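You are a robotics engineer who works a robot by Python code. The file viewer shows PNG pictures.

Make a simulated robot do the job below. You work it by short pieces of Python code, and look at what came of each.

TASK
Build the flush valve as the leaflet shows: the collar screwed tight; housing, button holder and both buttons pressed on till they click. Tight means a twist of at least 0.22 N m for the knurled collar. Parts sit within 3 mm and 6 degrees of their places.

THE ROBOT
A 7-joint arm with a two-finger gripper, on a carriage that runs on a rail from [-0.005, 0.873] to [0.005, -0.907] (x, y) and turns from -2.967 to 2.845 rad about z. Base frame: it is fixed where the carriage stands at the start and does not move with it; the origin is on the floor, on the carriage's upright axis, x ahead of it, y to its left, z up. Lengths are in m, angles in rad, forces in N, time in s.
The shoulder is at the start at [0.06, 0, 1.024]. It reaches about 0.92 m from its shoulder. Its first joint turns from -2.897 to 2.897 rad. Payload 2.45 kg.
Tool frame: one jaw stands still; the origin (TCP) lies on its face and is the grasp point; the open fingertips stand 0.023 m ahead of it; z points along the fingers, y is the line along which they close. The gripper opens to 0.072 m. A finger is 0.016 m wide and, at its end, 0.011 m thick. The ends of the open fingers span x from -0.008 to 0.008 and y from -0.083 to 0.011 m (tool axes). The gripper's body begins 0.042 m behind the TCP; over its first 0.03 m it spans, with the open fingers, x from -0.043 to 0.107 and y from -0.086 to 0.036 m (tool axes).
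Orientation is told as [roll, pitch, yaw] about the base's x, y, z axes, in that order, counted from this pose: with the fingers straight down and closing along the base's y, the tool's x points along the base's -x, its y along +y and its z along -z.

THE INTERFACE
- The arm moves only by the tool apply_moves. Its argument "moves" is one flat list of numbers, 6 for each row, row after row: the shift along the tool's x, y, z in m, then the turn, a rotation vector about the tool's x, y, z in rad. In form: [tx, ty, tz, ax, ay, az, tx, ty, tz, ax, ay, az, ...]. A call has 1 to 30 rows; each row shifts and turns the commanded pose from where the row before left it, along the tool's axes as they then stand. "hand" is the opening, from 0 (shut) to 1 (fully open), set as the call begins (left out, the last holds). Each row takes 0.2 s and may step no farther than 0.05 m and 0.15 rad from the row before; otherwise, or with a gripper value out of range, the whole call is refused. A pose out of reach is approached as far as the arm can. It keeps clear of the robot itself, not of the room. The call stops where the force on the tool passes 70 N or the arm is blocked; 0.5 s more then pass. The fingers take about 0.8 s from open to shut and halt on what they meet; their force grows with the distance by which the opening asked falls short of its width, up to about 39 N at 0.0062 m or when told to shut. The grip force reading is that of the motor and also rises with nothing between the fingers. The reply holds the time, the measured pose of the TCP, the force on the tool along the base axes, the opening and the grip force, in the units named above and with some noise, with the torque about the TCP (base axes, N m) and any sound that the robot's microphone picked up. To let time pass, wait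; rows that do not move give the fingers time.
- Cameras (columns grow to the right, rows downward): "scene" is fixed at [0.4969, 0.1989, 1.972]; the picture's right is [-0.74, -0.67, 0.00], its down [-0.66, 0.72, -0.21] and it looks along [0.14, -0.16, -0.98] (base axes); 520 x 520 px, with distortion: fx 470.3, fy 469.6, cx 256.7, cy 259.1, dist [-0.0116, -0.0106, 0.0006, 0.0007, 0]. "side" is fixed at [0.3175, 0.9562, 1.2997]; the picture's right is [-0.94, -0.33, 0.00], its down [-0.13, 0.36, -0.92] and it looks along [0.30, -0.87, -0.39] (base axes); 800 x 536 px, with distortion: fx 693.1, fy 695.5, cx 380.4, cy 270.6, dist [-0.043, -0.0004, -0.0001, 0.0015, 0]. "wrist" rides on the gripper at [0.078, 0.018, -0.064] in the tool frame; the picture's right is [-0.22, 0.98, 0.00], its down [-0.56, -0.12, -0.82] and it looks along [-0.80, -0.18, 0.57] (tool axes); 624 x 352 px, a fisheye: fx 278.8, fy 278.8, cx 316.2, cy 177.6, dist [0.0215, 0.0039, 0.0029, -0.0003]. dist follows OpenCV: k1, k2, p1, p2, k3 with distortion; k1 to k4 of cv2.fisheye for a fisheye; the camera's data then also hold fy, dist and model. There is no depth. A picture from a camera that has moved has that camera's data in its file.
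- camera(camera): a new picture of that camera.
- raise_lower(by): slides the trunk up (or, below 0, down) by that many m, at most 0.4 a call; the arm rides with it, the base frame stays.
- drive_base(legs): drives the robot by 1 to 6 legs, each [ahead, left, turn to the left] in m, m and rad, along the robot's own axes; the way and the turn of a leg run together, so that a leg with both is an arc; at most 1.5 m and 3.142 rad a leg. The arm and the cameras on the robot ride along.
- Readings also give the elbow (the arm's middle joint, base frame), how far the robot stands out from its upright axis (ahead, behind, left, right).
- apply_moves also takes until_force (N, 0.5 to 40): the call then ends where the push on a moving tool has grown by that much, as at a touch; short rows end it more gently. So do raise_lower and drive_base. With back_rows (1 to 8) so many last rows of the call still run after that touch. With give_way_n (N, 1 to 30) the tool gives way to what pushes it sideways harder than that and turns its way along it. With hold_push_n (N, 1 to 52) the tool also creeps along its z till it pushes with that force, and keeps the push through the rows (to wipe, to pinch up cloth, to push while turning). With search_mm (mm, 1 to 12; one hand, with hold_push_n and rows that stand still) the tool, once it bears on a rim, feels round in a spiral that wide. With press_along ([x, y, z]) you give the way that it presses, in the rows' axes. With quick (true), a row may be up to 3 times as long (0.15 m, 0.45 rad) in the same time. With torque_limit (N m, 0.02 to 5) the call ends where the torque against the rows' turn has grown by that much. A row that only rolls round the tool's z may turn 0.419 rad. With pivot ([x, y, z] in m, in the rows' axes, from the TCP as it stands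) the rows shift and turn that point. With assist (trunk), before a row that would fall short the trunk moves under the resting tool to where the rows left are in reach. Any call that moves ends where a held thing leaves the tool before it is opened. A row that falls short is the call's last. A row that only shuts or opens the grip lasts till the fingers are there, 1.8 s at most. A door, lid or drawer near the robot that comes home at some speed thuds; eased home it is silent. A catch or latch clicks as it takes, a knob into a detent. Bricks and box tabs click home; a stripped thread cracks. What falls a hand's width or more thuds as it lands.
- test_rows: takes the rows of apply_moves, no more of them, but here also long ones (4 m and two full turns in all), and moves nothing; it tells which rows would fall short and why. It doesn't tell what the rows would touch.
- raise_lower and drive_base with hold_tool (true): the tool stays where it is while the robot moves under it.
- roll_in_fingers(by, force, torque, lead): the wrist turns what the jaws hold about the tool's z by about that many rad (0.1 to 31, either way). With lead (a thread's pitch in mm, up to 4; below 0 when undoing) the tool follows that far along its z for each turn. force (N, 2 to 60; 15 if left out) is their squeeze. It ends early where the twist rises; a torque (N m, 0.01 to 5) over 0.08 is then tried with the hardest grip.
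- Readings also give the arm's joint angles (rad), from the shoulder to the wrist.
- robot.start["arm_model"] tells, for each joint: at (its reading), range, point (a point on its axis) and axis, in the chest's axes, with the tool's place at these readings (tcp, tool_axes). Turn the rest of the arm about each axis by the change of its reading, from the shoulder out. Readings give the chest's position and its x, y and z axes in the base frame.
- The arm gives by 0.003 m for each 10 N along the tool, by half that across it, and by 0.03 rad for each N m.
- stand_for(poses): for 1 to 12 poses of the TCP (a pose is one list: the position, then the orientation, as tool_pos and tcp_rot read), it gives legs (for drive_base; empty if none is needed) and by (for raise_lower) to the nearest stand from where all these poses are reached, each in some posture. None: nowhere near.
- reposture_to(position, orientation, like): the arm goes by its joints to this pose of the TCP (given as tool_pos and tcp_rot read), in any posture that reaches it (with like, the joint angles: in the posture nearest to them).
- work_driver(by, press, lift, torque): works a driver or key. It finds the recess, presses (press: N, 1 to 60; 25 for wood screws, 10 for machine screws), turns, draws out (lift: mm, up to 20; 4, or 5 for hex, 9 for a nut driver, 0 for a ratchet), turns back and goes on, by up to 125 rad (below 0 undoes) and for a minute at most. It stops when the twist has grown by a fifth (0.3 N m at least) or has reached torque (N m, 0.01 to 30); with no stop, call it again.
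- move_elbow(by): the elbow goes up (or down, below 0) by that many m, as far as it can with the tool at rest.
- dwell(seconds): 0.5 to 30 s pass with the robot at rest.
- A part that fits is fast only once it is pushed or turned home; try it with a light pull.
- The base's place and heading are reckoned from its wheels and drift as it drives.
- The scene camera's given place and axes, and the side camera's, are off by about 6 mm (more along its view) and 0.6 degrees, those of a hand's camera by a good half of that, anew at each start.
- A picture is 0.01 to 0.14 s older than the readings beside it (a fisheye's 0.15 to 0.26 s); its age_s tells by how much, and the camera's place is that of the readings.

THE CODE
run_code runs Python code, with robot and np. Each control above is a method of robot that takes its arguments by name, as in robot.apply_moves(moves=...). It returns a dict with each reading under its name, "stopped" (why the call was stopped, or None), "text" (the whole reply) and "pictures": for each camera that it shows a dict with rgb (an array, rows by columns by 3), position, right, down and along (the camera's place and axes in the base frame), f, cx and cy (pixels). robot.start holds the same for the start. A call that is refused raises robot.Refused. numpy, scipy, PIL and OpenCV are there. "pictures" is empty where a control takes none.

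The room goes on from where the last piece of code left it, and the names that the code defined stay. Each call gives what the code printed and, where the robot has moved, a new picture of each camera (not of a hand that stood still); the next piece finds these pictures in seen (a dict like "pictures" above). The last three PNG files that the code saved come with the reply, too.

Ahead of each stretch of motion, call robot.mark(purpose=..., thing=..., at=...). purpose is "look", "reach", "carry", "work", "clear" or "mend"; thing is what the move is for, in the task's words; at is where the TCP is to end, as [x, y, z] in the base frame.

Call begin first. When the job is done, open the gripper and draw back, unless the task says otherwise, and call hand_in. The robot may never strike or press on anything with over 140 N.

Request:
begin()

```text
The code runs in /workdir/runs/start0.
time_s: 0.0
tool_pos: [0.3191, -0.319, 1.1702]
tcp_rot: [0.001, -0.002, 0.0]
wrist_force: [0.5, -0.5, 0.3]
moment: [0.02, 0.0, 0.01]
finger_gap: 0.0719
grasp_force: 0.0
joint angles: [1.091, 0.136, 0.227, 1.773, -0.456, 1.466, -1.278]
elbow: [0.1099, -0.0774, 1.421]
trunk travel left (down, up): [-0.507, 0.083]
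robot x, y, heading: [0.0016, -0.0026, -0.006]
stands out: [0.378, 0.228, 1.084, 1.118]
chest position: [0.0001, 0.0006, 1.0242]
chest axes: [[1.0, 0.0, 0.0], [0.0, 1.0, 0.0], [0.0, 0.0, 1.0]]
at 0 s; pictures: scene, wrist, side
```

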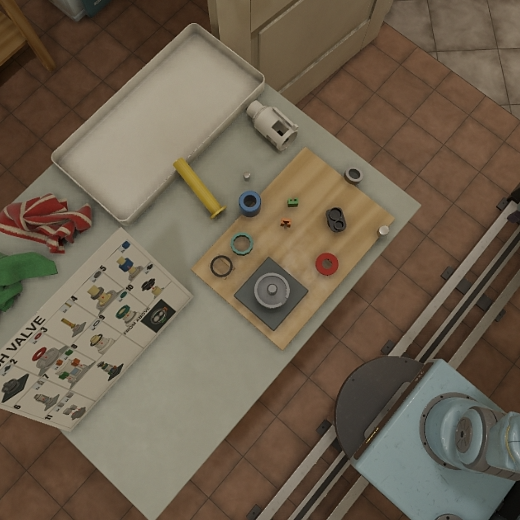

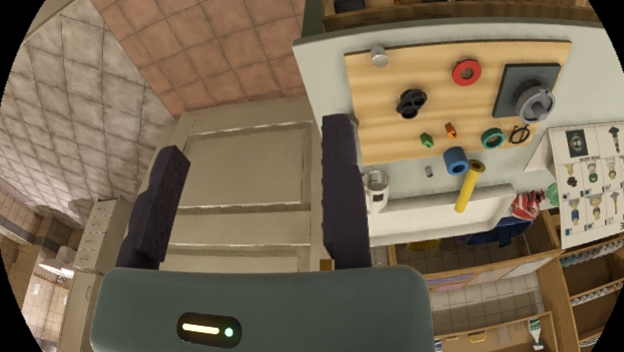

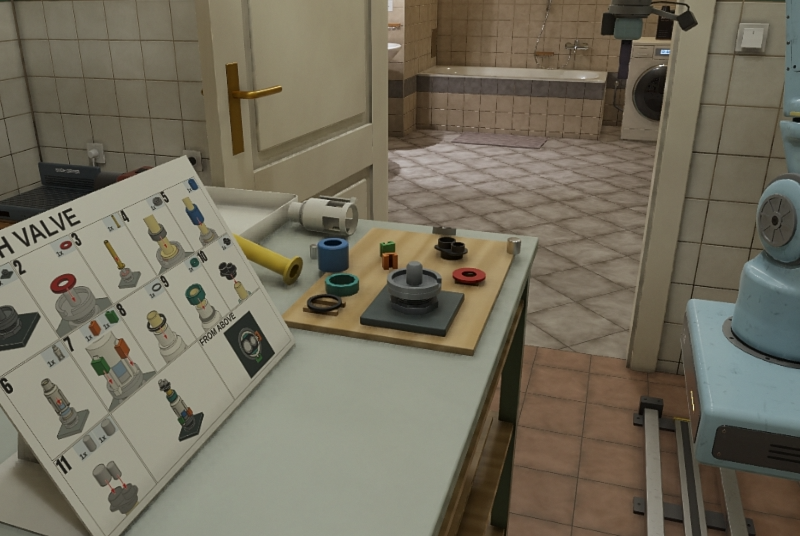

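```python
import cv2, numpy as np
from PIL import Image
print(robot.start.keys())
for k,v in robot.start.items():
    if k not in('pictures',): print(k, v)
P=robot.start['pictures']
for k,v in P.items():
    print(k,{a:b for a,b in v.items() if a!='rgb'})
def crop(img,x0,y0,x1,y1,s,name):
    c=cv2.resize(img[y0:y1,x0:x1],None,fx=s,fy=s,interpolation=cv2.INTER_CUBIC)
    Image.fromarray(c).save(name)
crop(P['side']['rgb'],0,150,310,536,3.5,'a.png')
crop(P['side']['rgb'],220,180,550,370,4,'b.png')
crop(P['scene']['rgb'],160,90,420,360,4.5,'c.png')
```

```text
dict_keys(['stopped', 'text', 'time_s', 'tool_pos', 'tcp_rot', 'wrist_force', 'moment', 'finger_gap', 'grasp_force', 'joint angles', 'elbow', 'trunk travel left (down, up)', 'robot x, y, heading', 'stands out', 'chest position', 'chest axes', 'pictures', 'arm_model'])
stopped None
text time_s: 0.0
tool_pos: [0.3191, -0.319, 1.1702]
tcp_rot: [0.001, -0.002, 0.0]
wrist_force: [0.5, -0.5, 0.3]
moment: [0.02, 0.0, 0.01]
finger_gap: 0.0719
grasp_force: 0.0
joint angles: [1.091, 0.136, 0.227, 1.773, -0.456, 1.466, -1.278]
elbow: [0.1099, -0.0774, 1.421]
trunk travel left (down, up): [-0.507, 0.083]
robot x, y, heading: [0.0016, -0.0026, -0.006]
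stands out: [0.378, 0.228, 1.084, 1.118]
chest position: [0.0001, 0.0006, 1.0242]
chest axes: [[1.0, 0.0, 0.0], [0.0, 1.0, 0.0], [0.0, 0.0, 1.0]]
time_s 0.0
tool_pos [0.3191, -0.319, 1.1702]
tcp_rot [0.001, -0.002, 0.0]
wrist_force [0.5, -0.5, 0.3]
moment [0.02, 0.0, 0.01]
finger_gap 0.0719
grasp_force 0.0
joint angles [1.091, 0.136, 0.227, 1.773, -0.456, 1.466, -1.278]
elbow [0.1099, -0.0774, 1.421]
trunk travel left (down, up) [-0.507, 0.083]
robot x, y, heading [0.0016, -0.0026, -0.006]
stands out [0.378, 0.228, 1.084, 1.118]
chest position [0.0001, 0.0006, 1.0242]
chest axes [[1.0, 0.0, 0.0], [0.0, 1.0, 0.0], [0.0, 0.0, 1.0]]
arm_model {'at': [1.09066, 0.13648, 0.22742, 1.77273, -0.45536, 1.46555, -1.27723], 'range': [[-2.86234, 2.86234], [-1.46608, 2.05949], [-2.56563, 2.56563], [0.03491, 2.56563], [-2.86234, 2.86234], [-2.86234, 2.86234], [-3.00197, 3.00197]], 'point': [[0.06, 0.0, -0.1684], [0.06, 0.0, 0.0], [0.0677, -0.0147, 0.1206], [0.1102, -0.0778, 0.397], [0.1819, -0.162, 0.3991], [0.3185, -0.319, 0.3266], [0.3185, -0.319, 0.2566]], 'axis': [[0.0, 0.0, -1.0], [0.8869, 0.4619, 0.0], [0.0629, -0.1207, 0.9907], [0.761, 0.648, 0.0307], [0.62, -0.7125, -0.3287], [0.8291, 0.2501, -0.5], [0.0003, -0.0001, -1.0]], 'slides': [False, False, False, False, False, False, False], 'tcp': [0.3185, -0.319, 0.145], 'tool_axes': [[-1.0, 0.0005, -0.0003], [0.0005, 1.0, -0.0001], [0.0003, -0.0001, -1.0]]}
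scene {'position': array([0.4969, 0.1989, 1.972 ]), 'right': array([-0.7419, -0.6705,  0.    ]), 'down': array([-0.655 ,  0.7247, -0.2139]), 'along': array([ 0.1434, -0.1587, -0.9769]), 'f': 470.3, 'cx': 256.7, 'cy': 259.1, 'fy': 469.6, 'dist': array([-0.0116, -0.0106,  0.0006,  0.0007,  0.    ]), 'model': 'radial', 'age_s': 0.043}
wrist {'position': array([ 0.2404, -0.3   ,  1.2338]), 'right': array([ 2.171e-01,  9.761e-01, -1.000e-04]), 'down': array([ 0.559 , -0.1242,  0.8198]), 'along': array([ 0.8002, -0.178 , -0.5727]), 'f': 278.8, 'cx': 316.2, 'cy': 177.6, 'fy': 278.8, 'dist': array([ 0.0215,  0.0039,  0.0029, -0.0003]), 'model': 'fisheye', 'age_s': 0.205}
side {'position': array([0.3175, 0.9562, 1.2997]), 'right': array([-0.9445, -0.3284,  0.    ]), 'down': array([-0.1267,  0.3643, -0.9226]), 'along': array([ 0.303 , -0.8715, -0.3857]), 'f': 693.1, 'cx': 380.4, 'cy': 270.6, 'fy': 695.5, 'dist': array([-0.043 , -0.0004, -0.0001,  0.0015,  0.    ]), 'model': 'radial', 'age_s': 0.015}
at 0 s; pictures: a.png, b.png, c.png
```

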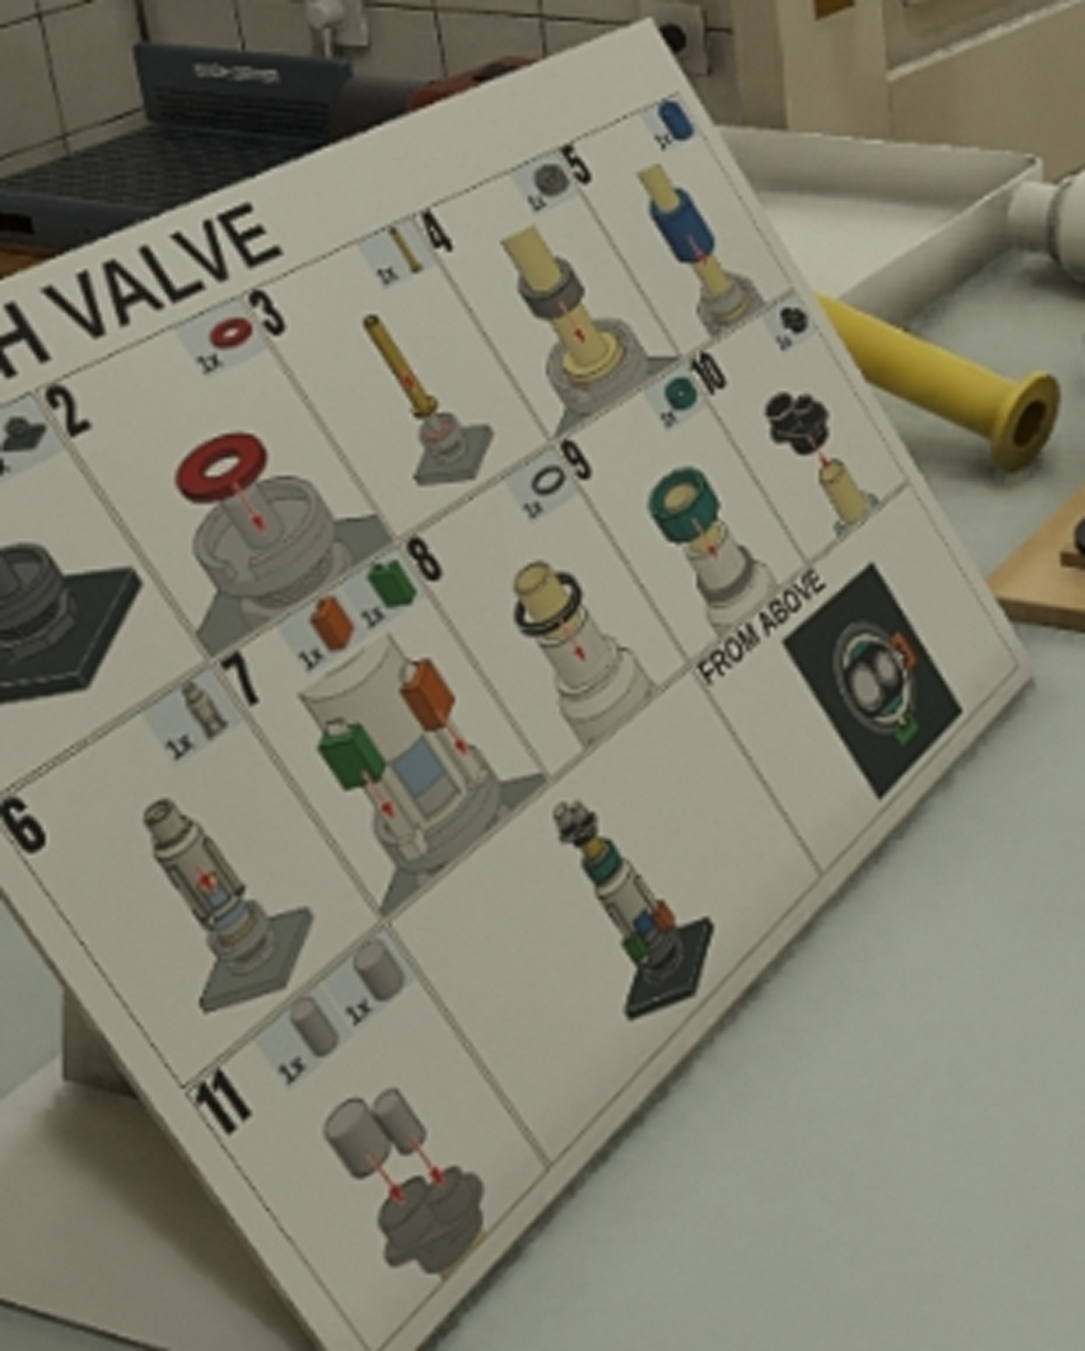

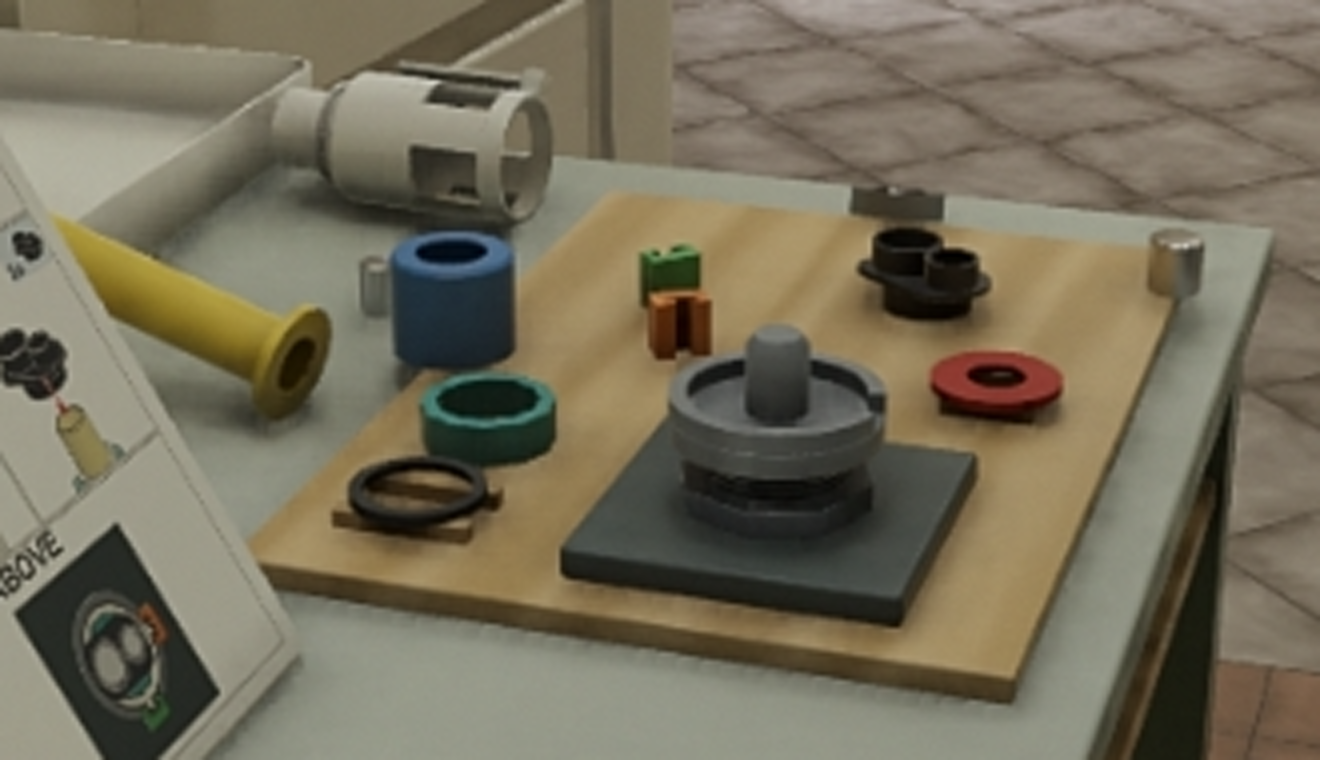

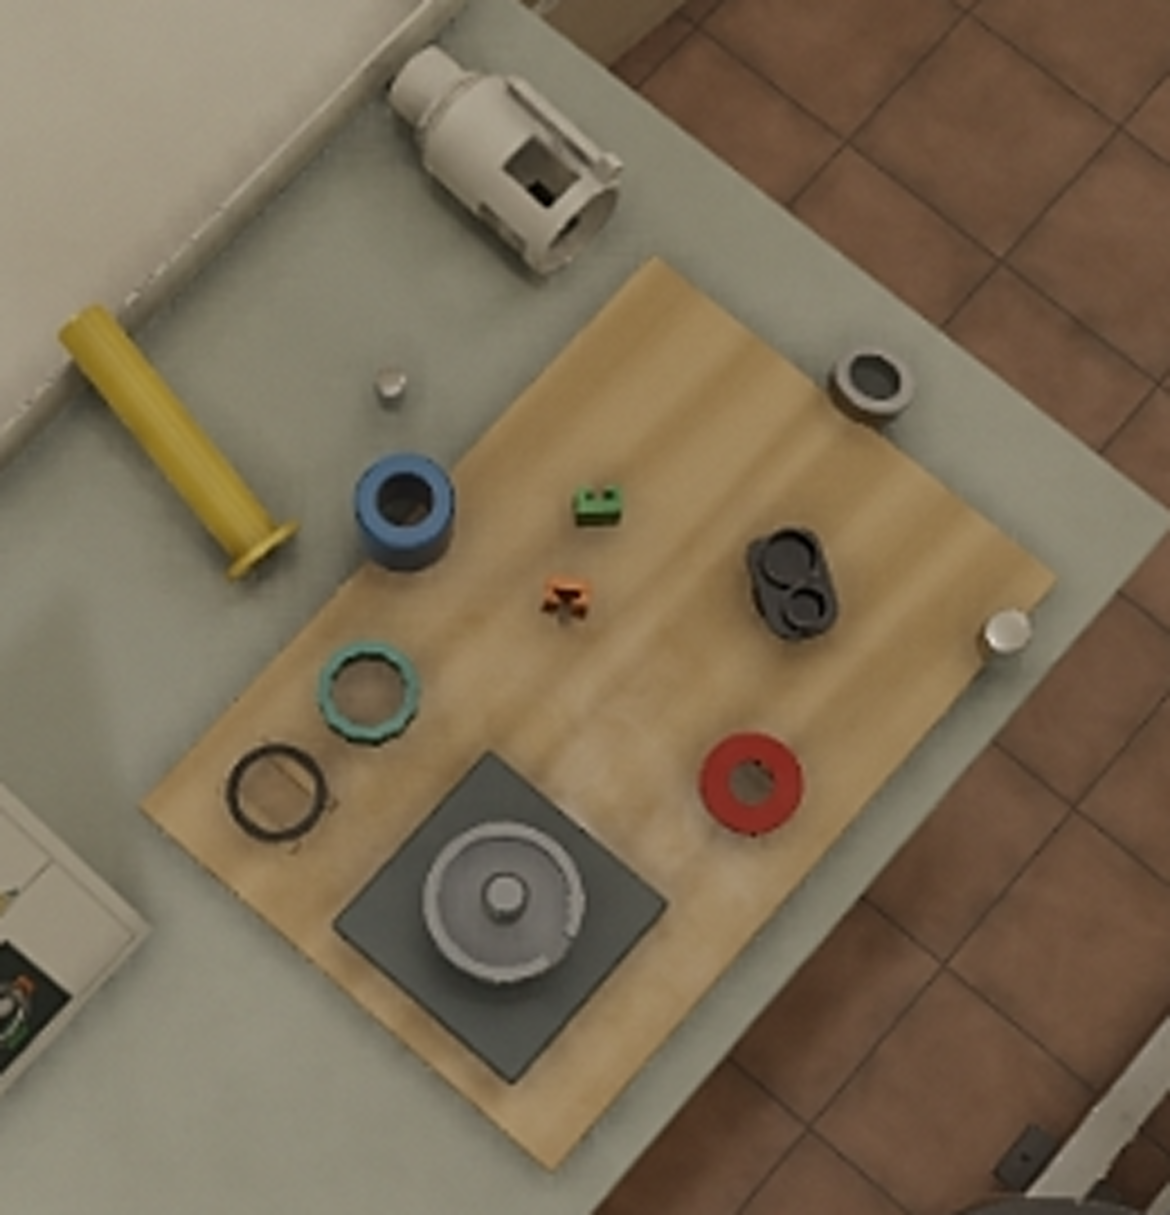

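```python
from scipy.spatial.transform import Rotation as Rot
from scipy.optimize import least_squares
def grab(cam,n=8):
    acc=[];
    for i in range(n):
        r=robot.camera(camera=cam); p=r['pictures'][cam]; acc.append(p['rgb'].astype(np.float32))
    q=dict(p); q['rgb']=np.clip(np.mean(acc,0)+.5,0,255).astype(np.uint8); q['f32']=np.mean(acc,0); q['r']={k:v for k,v in r.items() if k!='pictures'}
    return q
S0=grab('scene',12); D0=grab('side',12); W0=grab('wrist',8)
print(S0['r'])
def proj(c,X):
    X=np.atleast_2d(np.array(X,float)); R=np.array([c['right'],c['down'],c['along']]); Y=(X-c['position'])@R.T
    d=c['dist']
    if c['model']=='fisheye':
        r=np.hypot(Y[:,0],Y[:,1]); th=np.arctan2(r,Y[:,2]); td=th*(1+d[0]*th**2+d[1]*th**4+d[2]*th**6+d[3]*th**8)
        x=Y[:,0]/np.maximum(r,1e-12)*td; y=Y[:,1]/np.maximum(r,1e-12)*td
    else:
        a=Y[:,0]/Y[:,2]; b=Y[:,1]/Y[:,2]; r2=a*a+b*b; k=1+d[0]*r2+d[1]*r2**2+d[4]*r2**3
        x=a*k+2*d[2]*a*b+d[3]*(r2+2*a*a); y=b*k+d[2]*(r2+2*b*b)+2*d[3]*a*b
    return np.stack([x*c['f']+c['cx'],y*c['fy']+c['cy']],1)
def ray(c,uv):
    uv=np.atleast_2d(np.array(uv,float)); K=np.array([[c['f'],0,c['cx']],[0,c['fy'],c['cy']],[0,0,1]]); d=c['dist']
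    if c['model']=='fisheye':
        x=(uv[:,0]-c['cx'])/c['f']; y=(uv[:,1]-c['cy'])/c['fy']; td=np.hypot(x,y); th=td.copy()
        for i in range(20): th=td/(1+d[0]*th**2+d[1]*th**4+d[2]*th**6+d[3]*th**8)
        v=np.stack([x/np.maximum(td,1e-12)*np.sin(th),y/np.maximum(td,1e-12)*np.sin(th),np.cos(th)],1)
    else:
        n=cv2.undistortPoints(uv.reshape(-1,1,2),K,np.array(d)).reshape(-1,2); v=np.c_[n,np.ones(len(n))]
    R=np.array([c['right'],c['down'],c['along']]); v=v@R
    return v/np.linalg.norm(v,axis=1,keepdims=True)
def onz(c,uv,z):
    v=ray(c,uv); t=(z-c['position'][2])/v[:,2]; return c['position']+v*t[:,None]
def tri(obs):
    A=np.zeros((3,3)); b=np.zeros(3)
    for c,uv in obs:
        v=ray(c,uv)[0]; M=np.eye(3)-np.outer(v,v); A+=M; b+=M@c['position']
    X=np.linalg.solve(A,b)
    return X,[np.round(proj(c,X)[0]-uv,1) for c,uv in obs]
def crop(img,x0,y0,x1,y1,s,name,gam=1.0,grid=0):
    if isinstance(img,dict): img=img.get('f32',img['rgb'])
    c=cv2.resize(img[y0:y1,x0:x1].astype(np.float32),None,fx=s,fy=s,interpolation=cv2.INTER_CUBIC)
    c=(np.clip(c/255,0,1)**gam*255).astype(np.uint8).copy()
    if grid:
        for x in range((x0//grid+1)*grid,x1,grid):
            X=int((x-x0+.5)*s); cv2.line(c,(X,0),(X,8),(255,255,0),1); cv2.putText(c,str(x),(X-12,20),0,.4,(255,255,0),1)
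        for y in range((y0//grid+1)*grid,y1,grid):
            Y=int((y-y0+.5)*s); cv2.line(c,(0,Y),(8,Y),(255,255,0),1); cv2.putText(c,str(y),(10,Y+4),0,.4,(255,255,0),1)
    if name: Image.fromarray(c).save(name)
    return c
# rectify leaflet
src=np.float32([[680/3.5,150+92/3.5],[1020/3.5,150+665/3.5],[548/3.5,150+1165/3.5],[45/3.5,150+392/3.5]])
dst=np.float32([[1500,30],[1500,1000],[330,1000],[330,30]])
src=np.float32([[680/3.5,150+92/3.5],[912/3.5,150+482/3.5],[380/3.5,150+920/3.5],[40/3.5,150+392/3.5]])
dst=np.float32([[1550,30],[1550,830],[330,830],[330,30]])
H=cv2.getPerspectiveTransform(src,dst)
L=cv2.warpPerspective(D0['f32'],H,(1600,1280),flags=cv2.INTER_CUBIC)
Image.fromarray(np.clip(L*1.5,0,255).astype(np.uint8)).save('a.png')
crop(S0,0,220,200,440,6,'b.png',0.8)
crop(W0,330,20,624,260,4.5,'c.png',0.9)
```

```text
{'stopped': None, 'text': 'taken', 'taken': ''}
at 0 s; pictures: a.png, b.png, c.png
```

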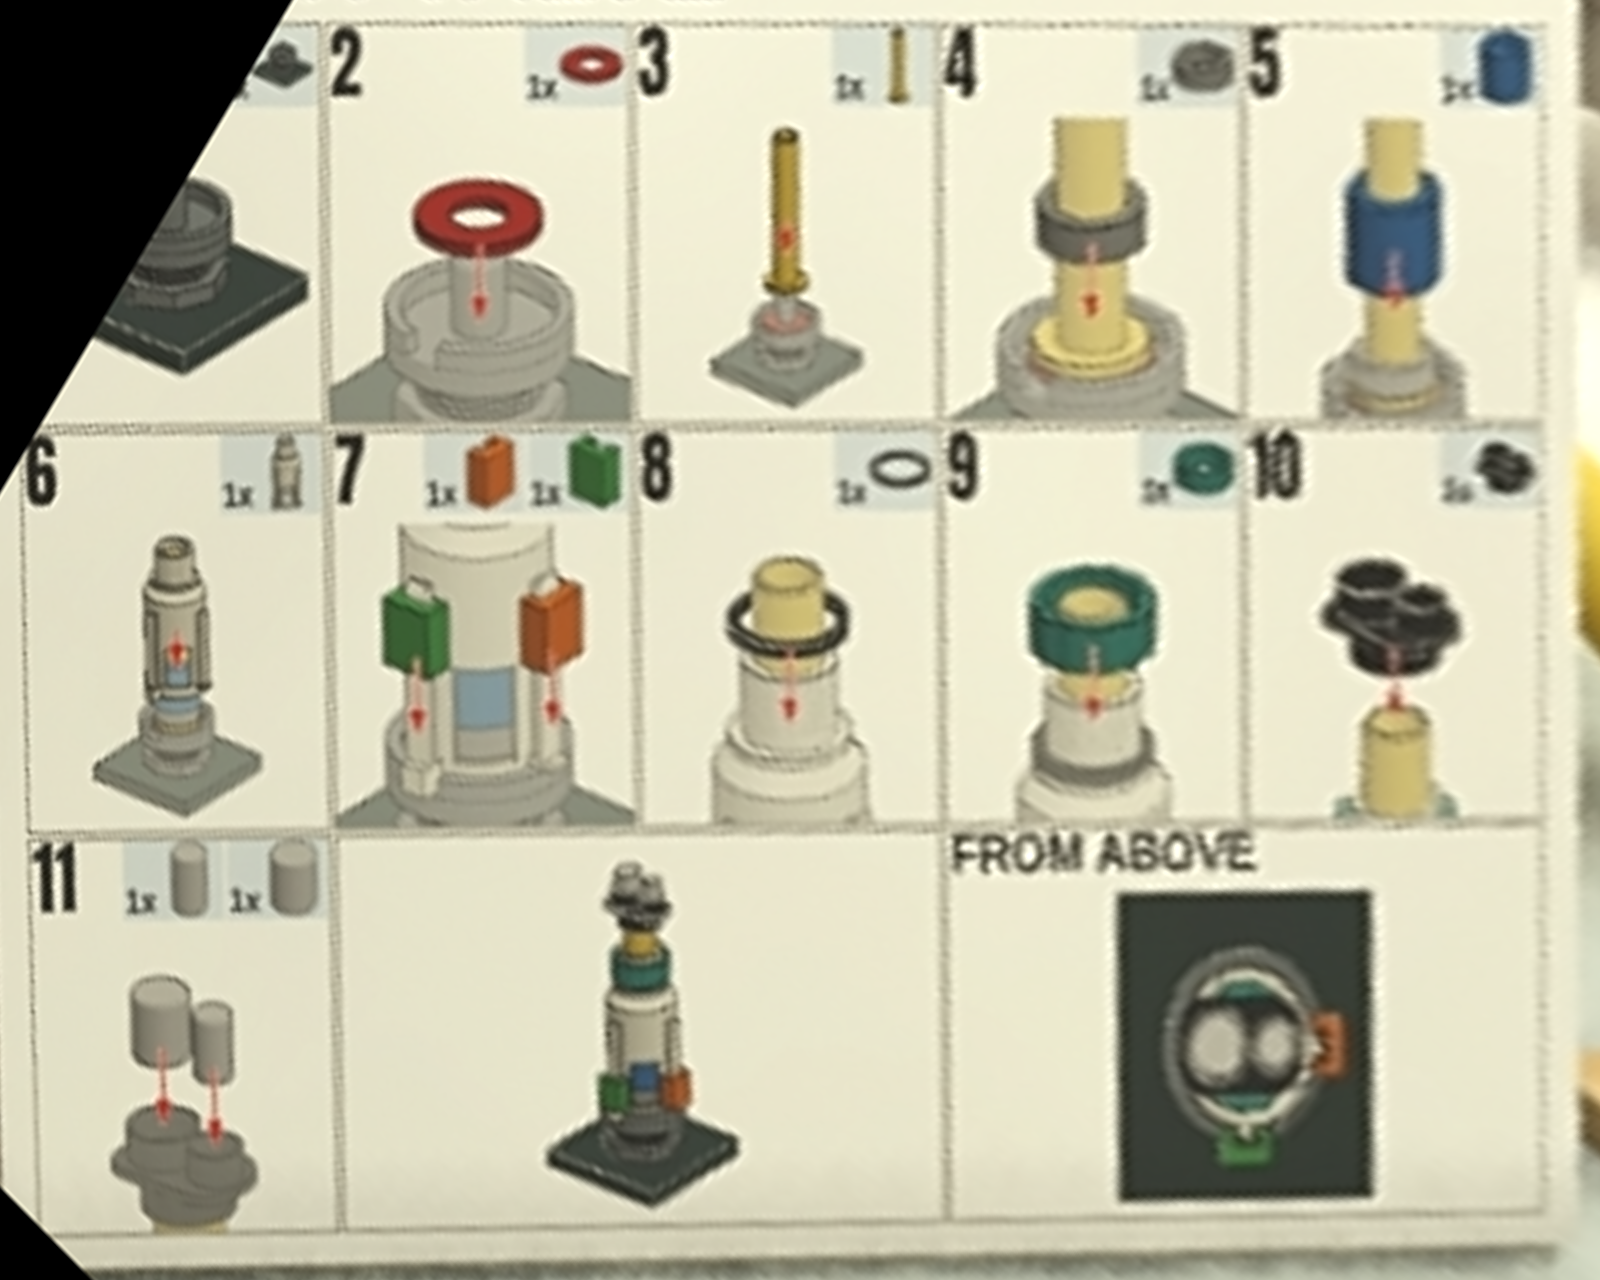

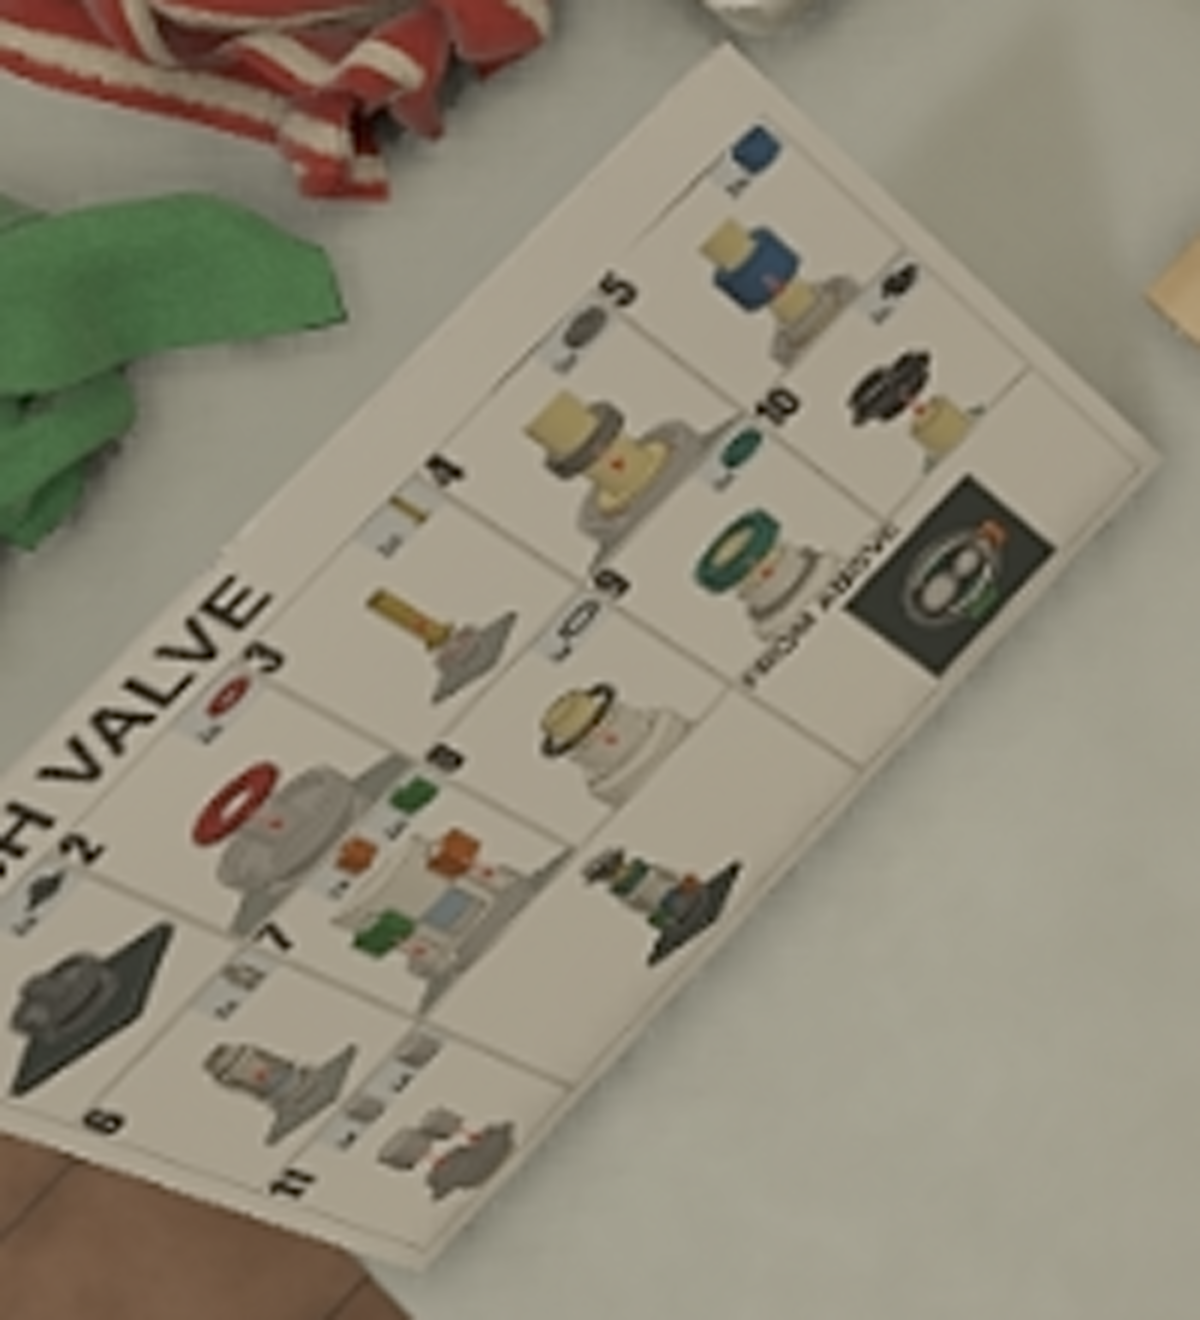

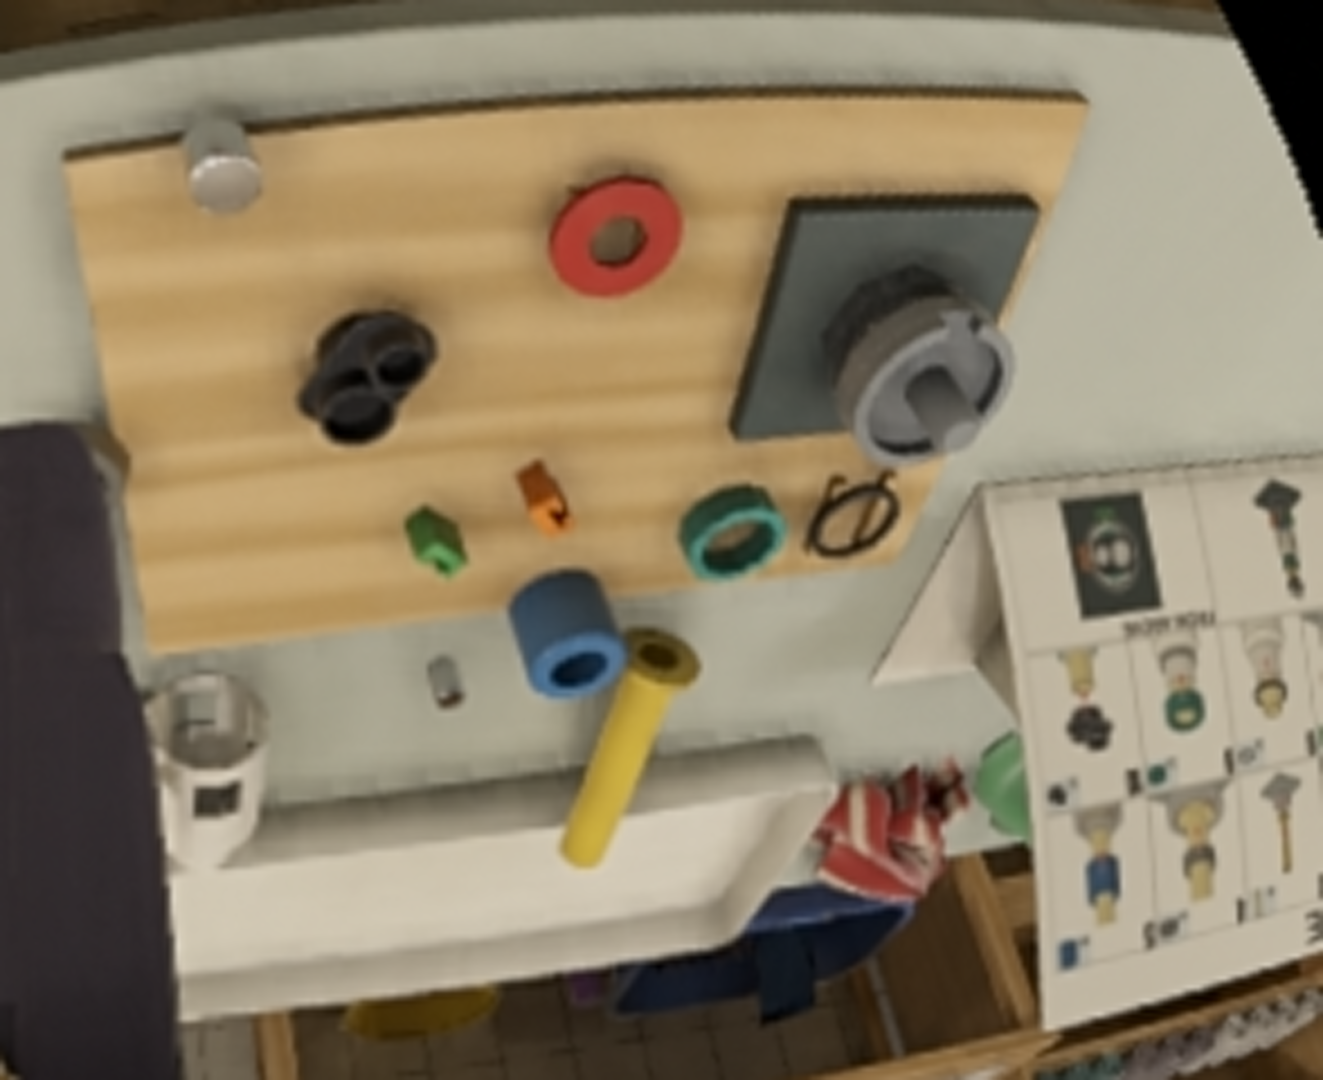

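```python
crop(D0,280,225,420,345,10,'a.png',0.8,10)
crop(D0,390,215,545,365,9,'b.png',0.8,10)
crop(D0,225,185,375,295,10,'c.png',0.9,10)
```

```text
at 0 s; pictures: a.png, b.png, c.png
```

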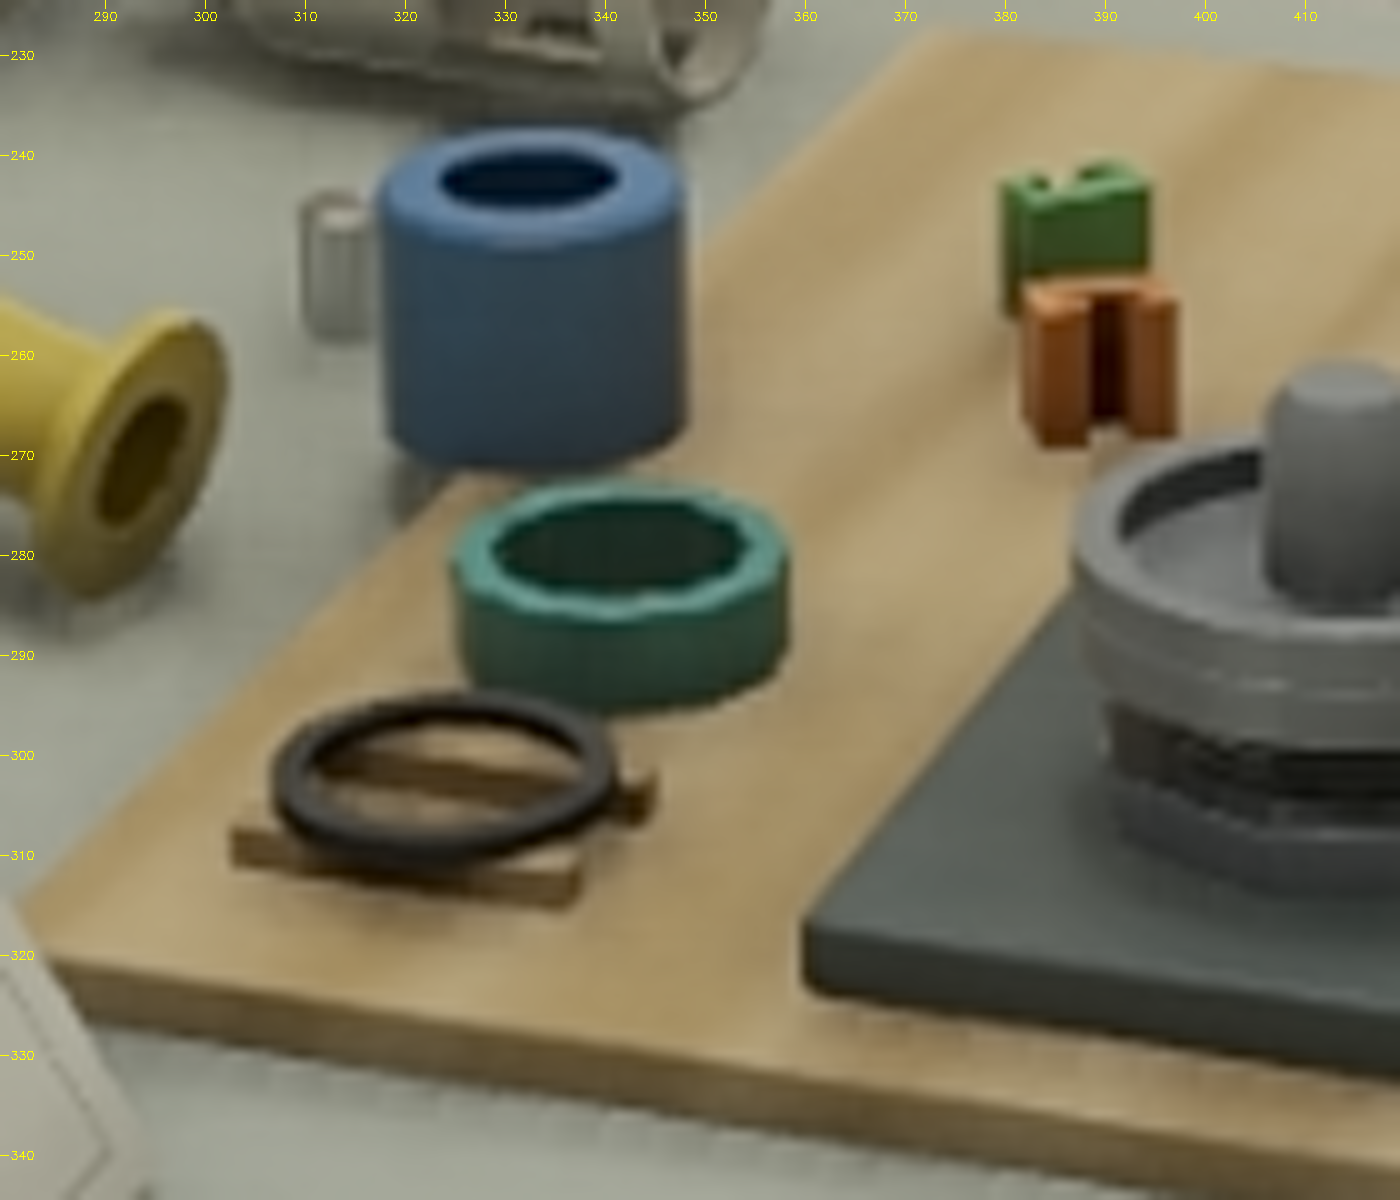

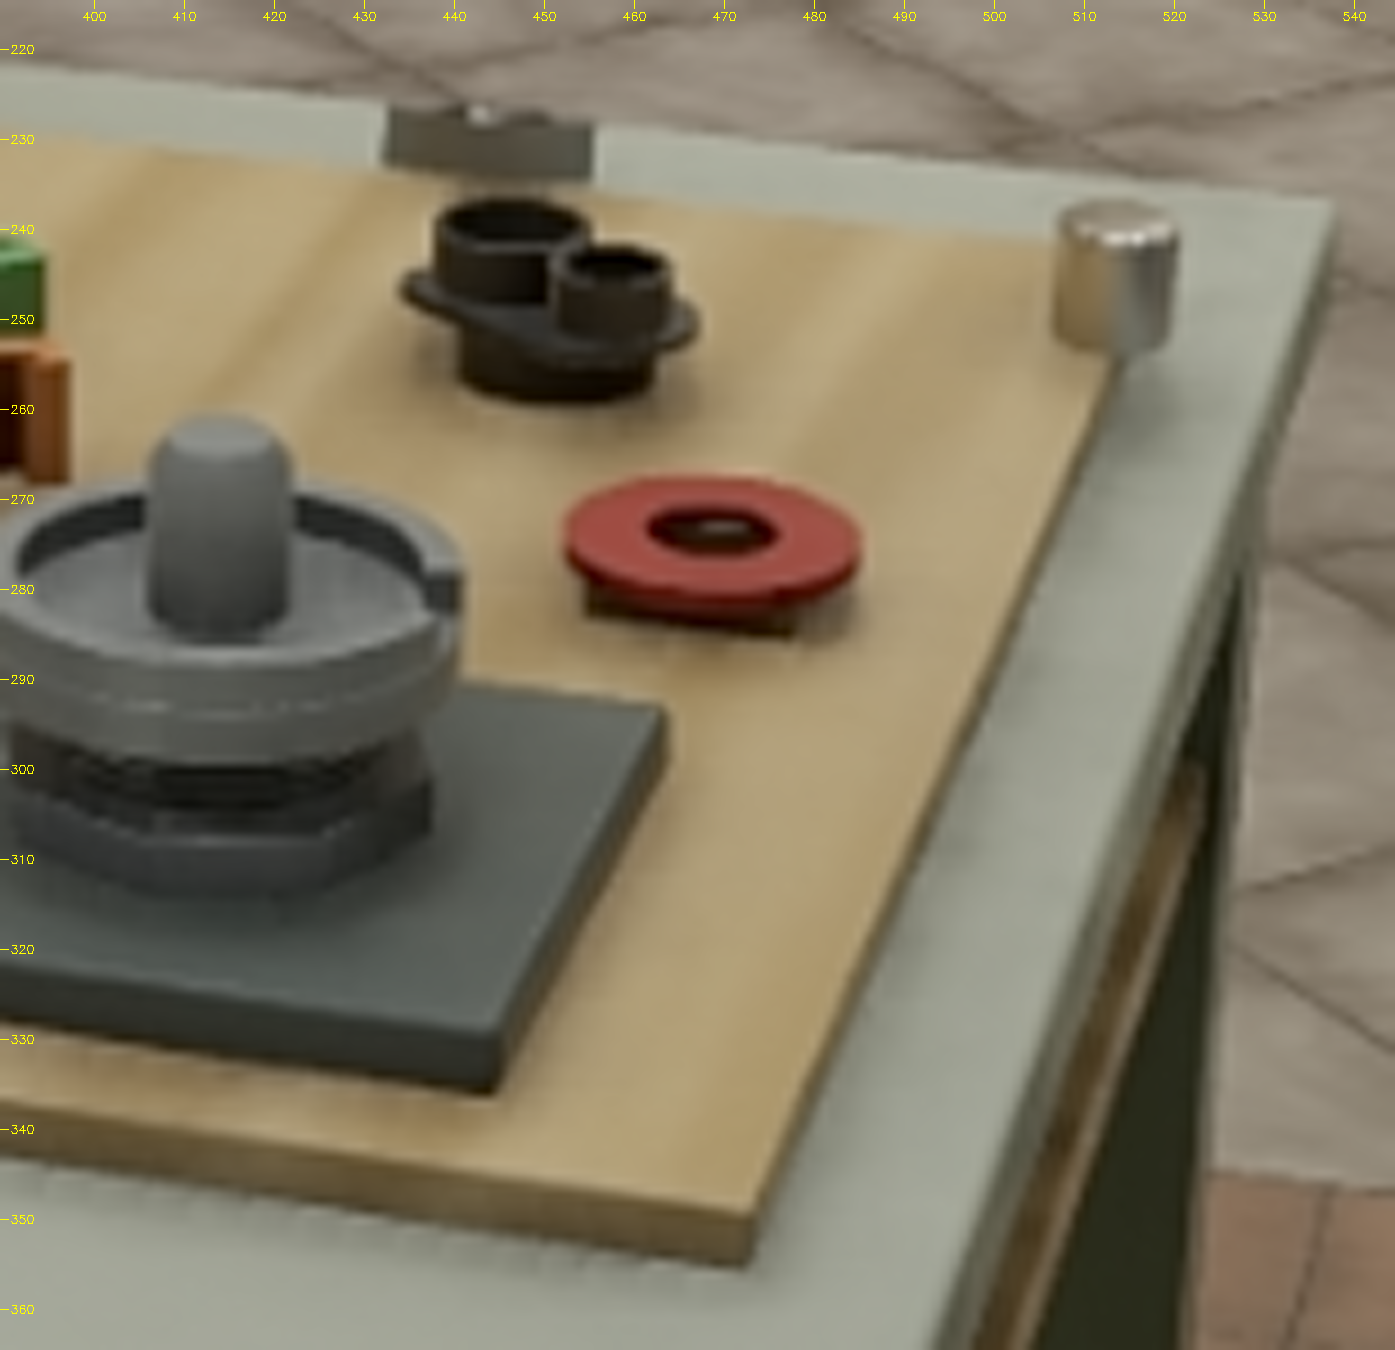

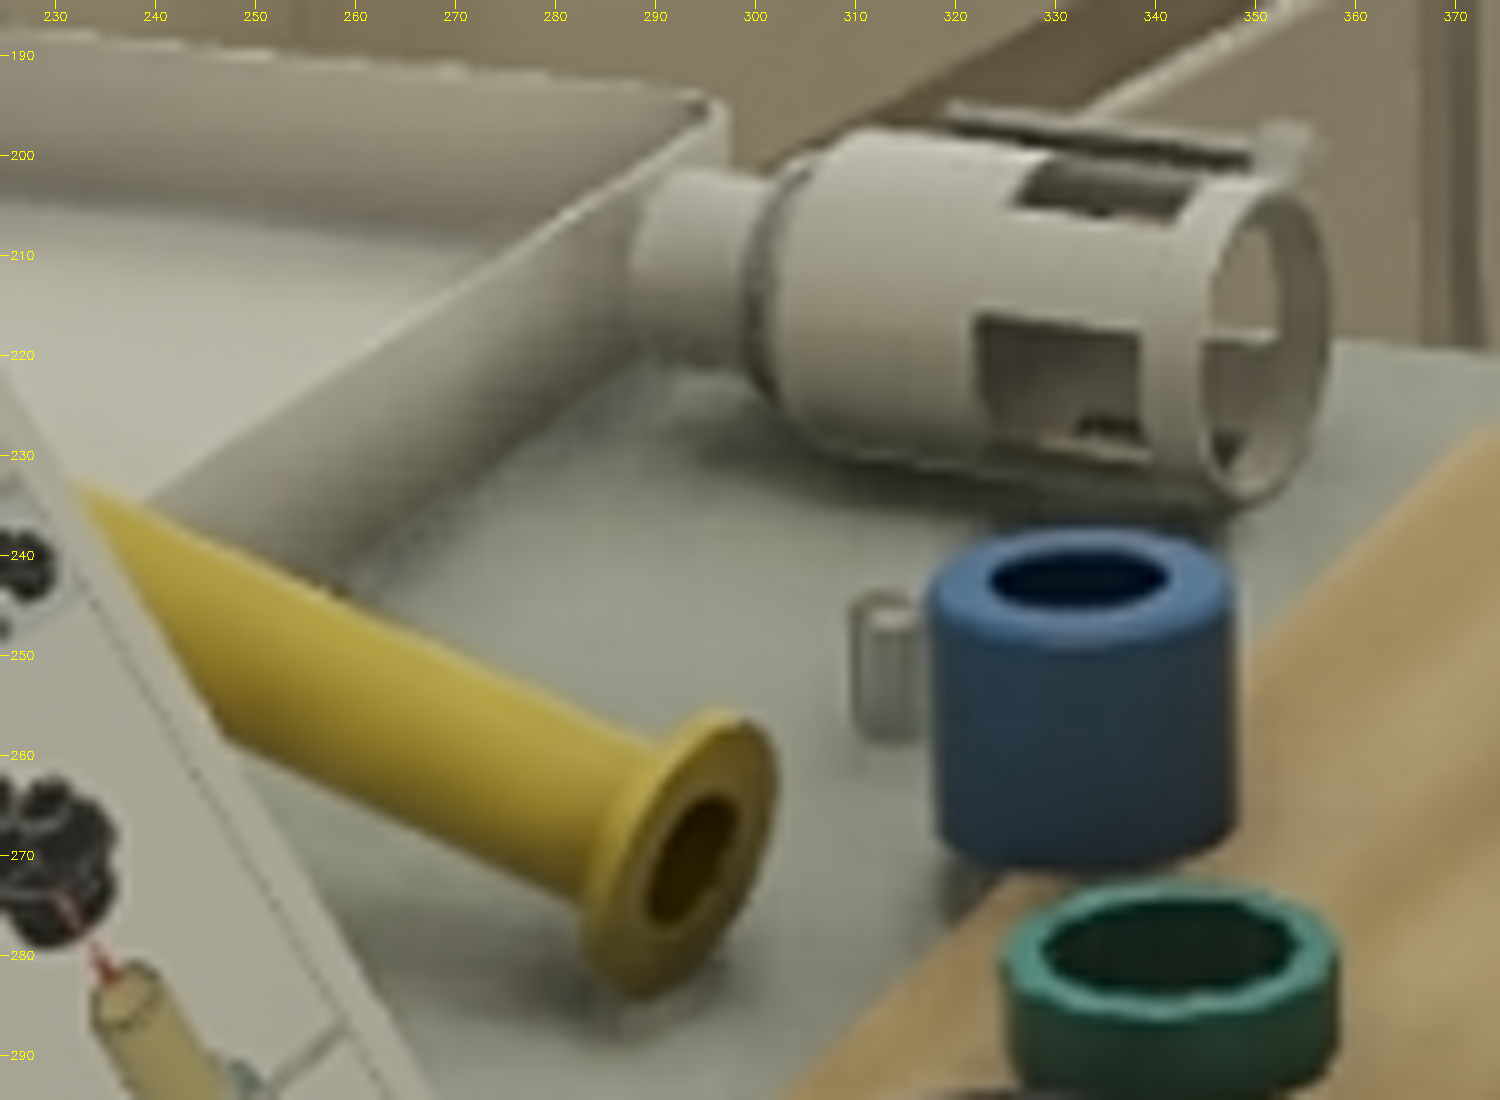

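```python
crop(S0,185,215,350,355,9,'a.png',0.8,10)
crop(S0,270,135,425,285,9,'b.png',0.8,10)
crop(S0,165,90,315,230,9,'c.png',0.9,10)
```

```text
at 0 s; pictures: a.png, b.png, c.png
```

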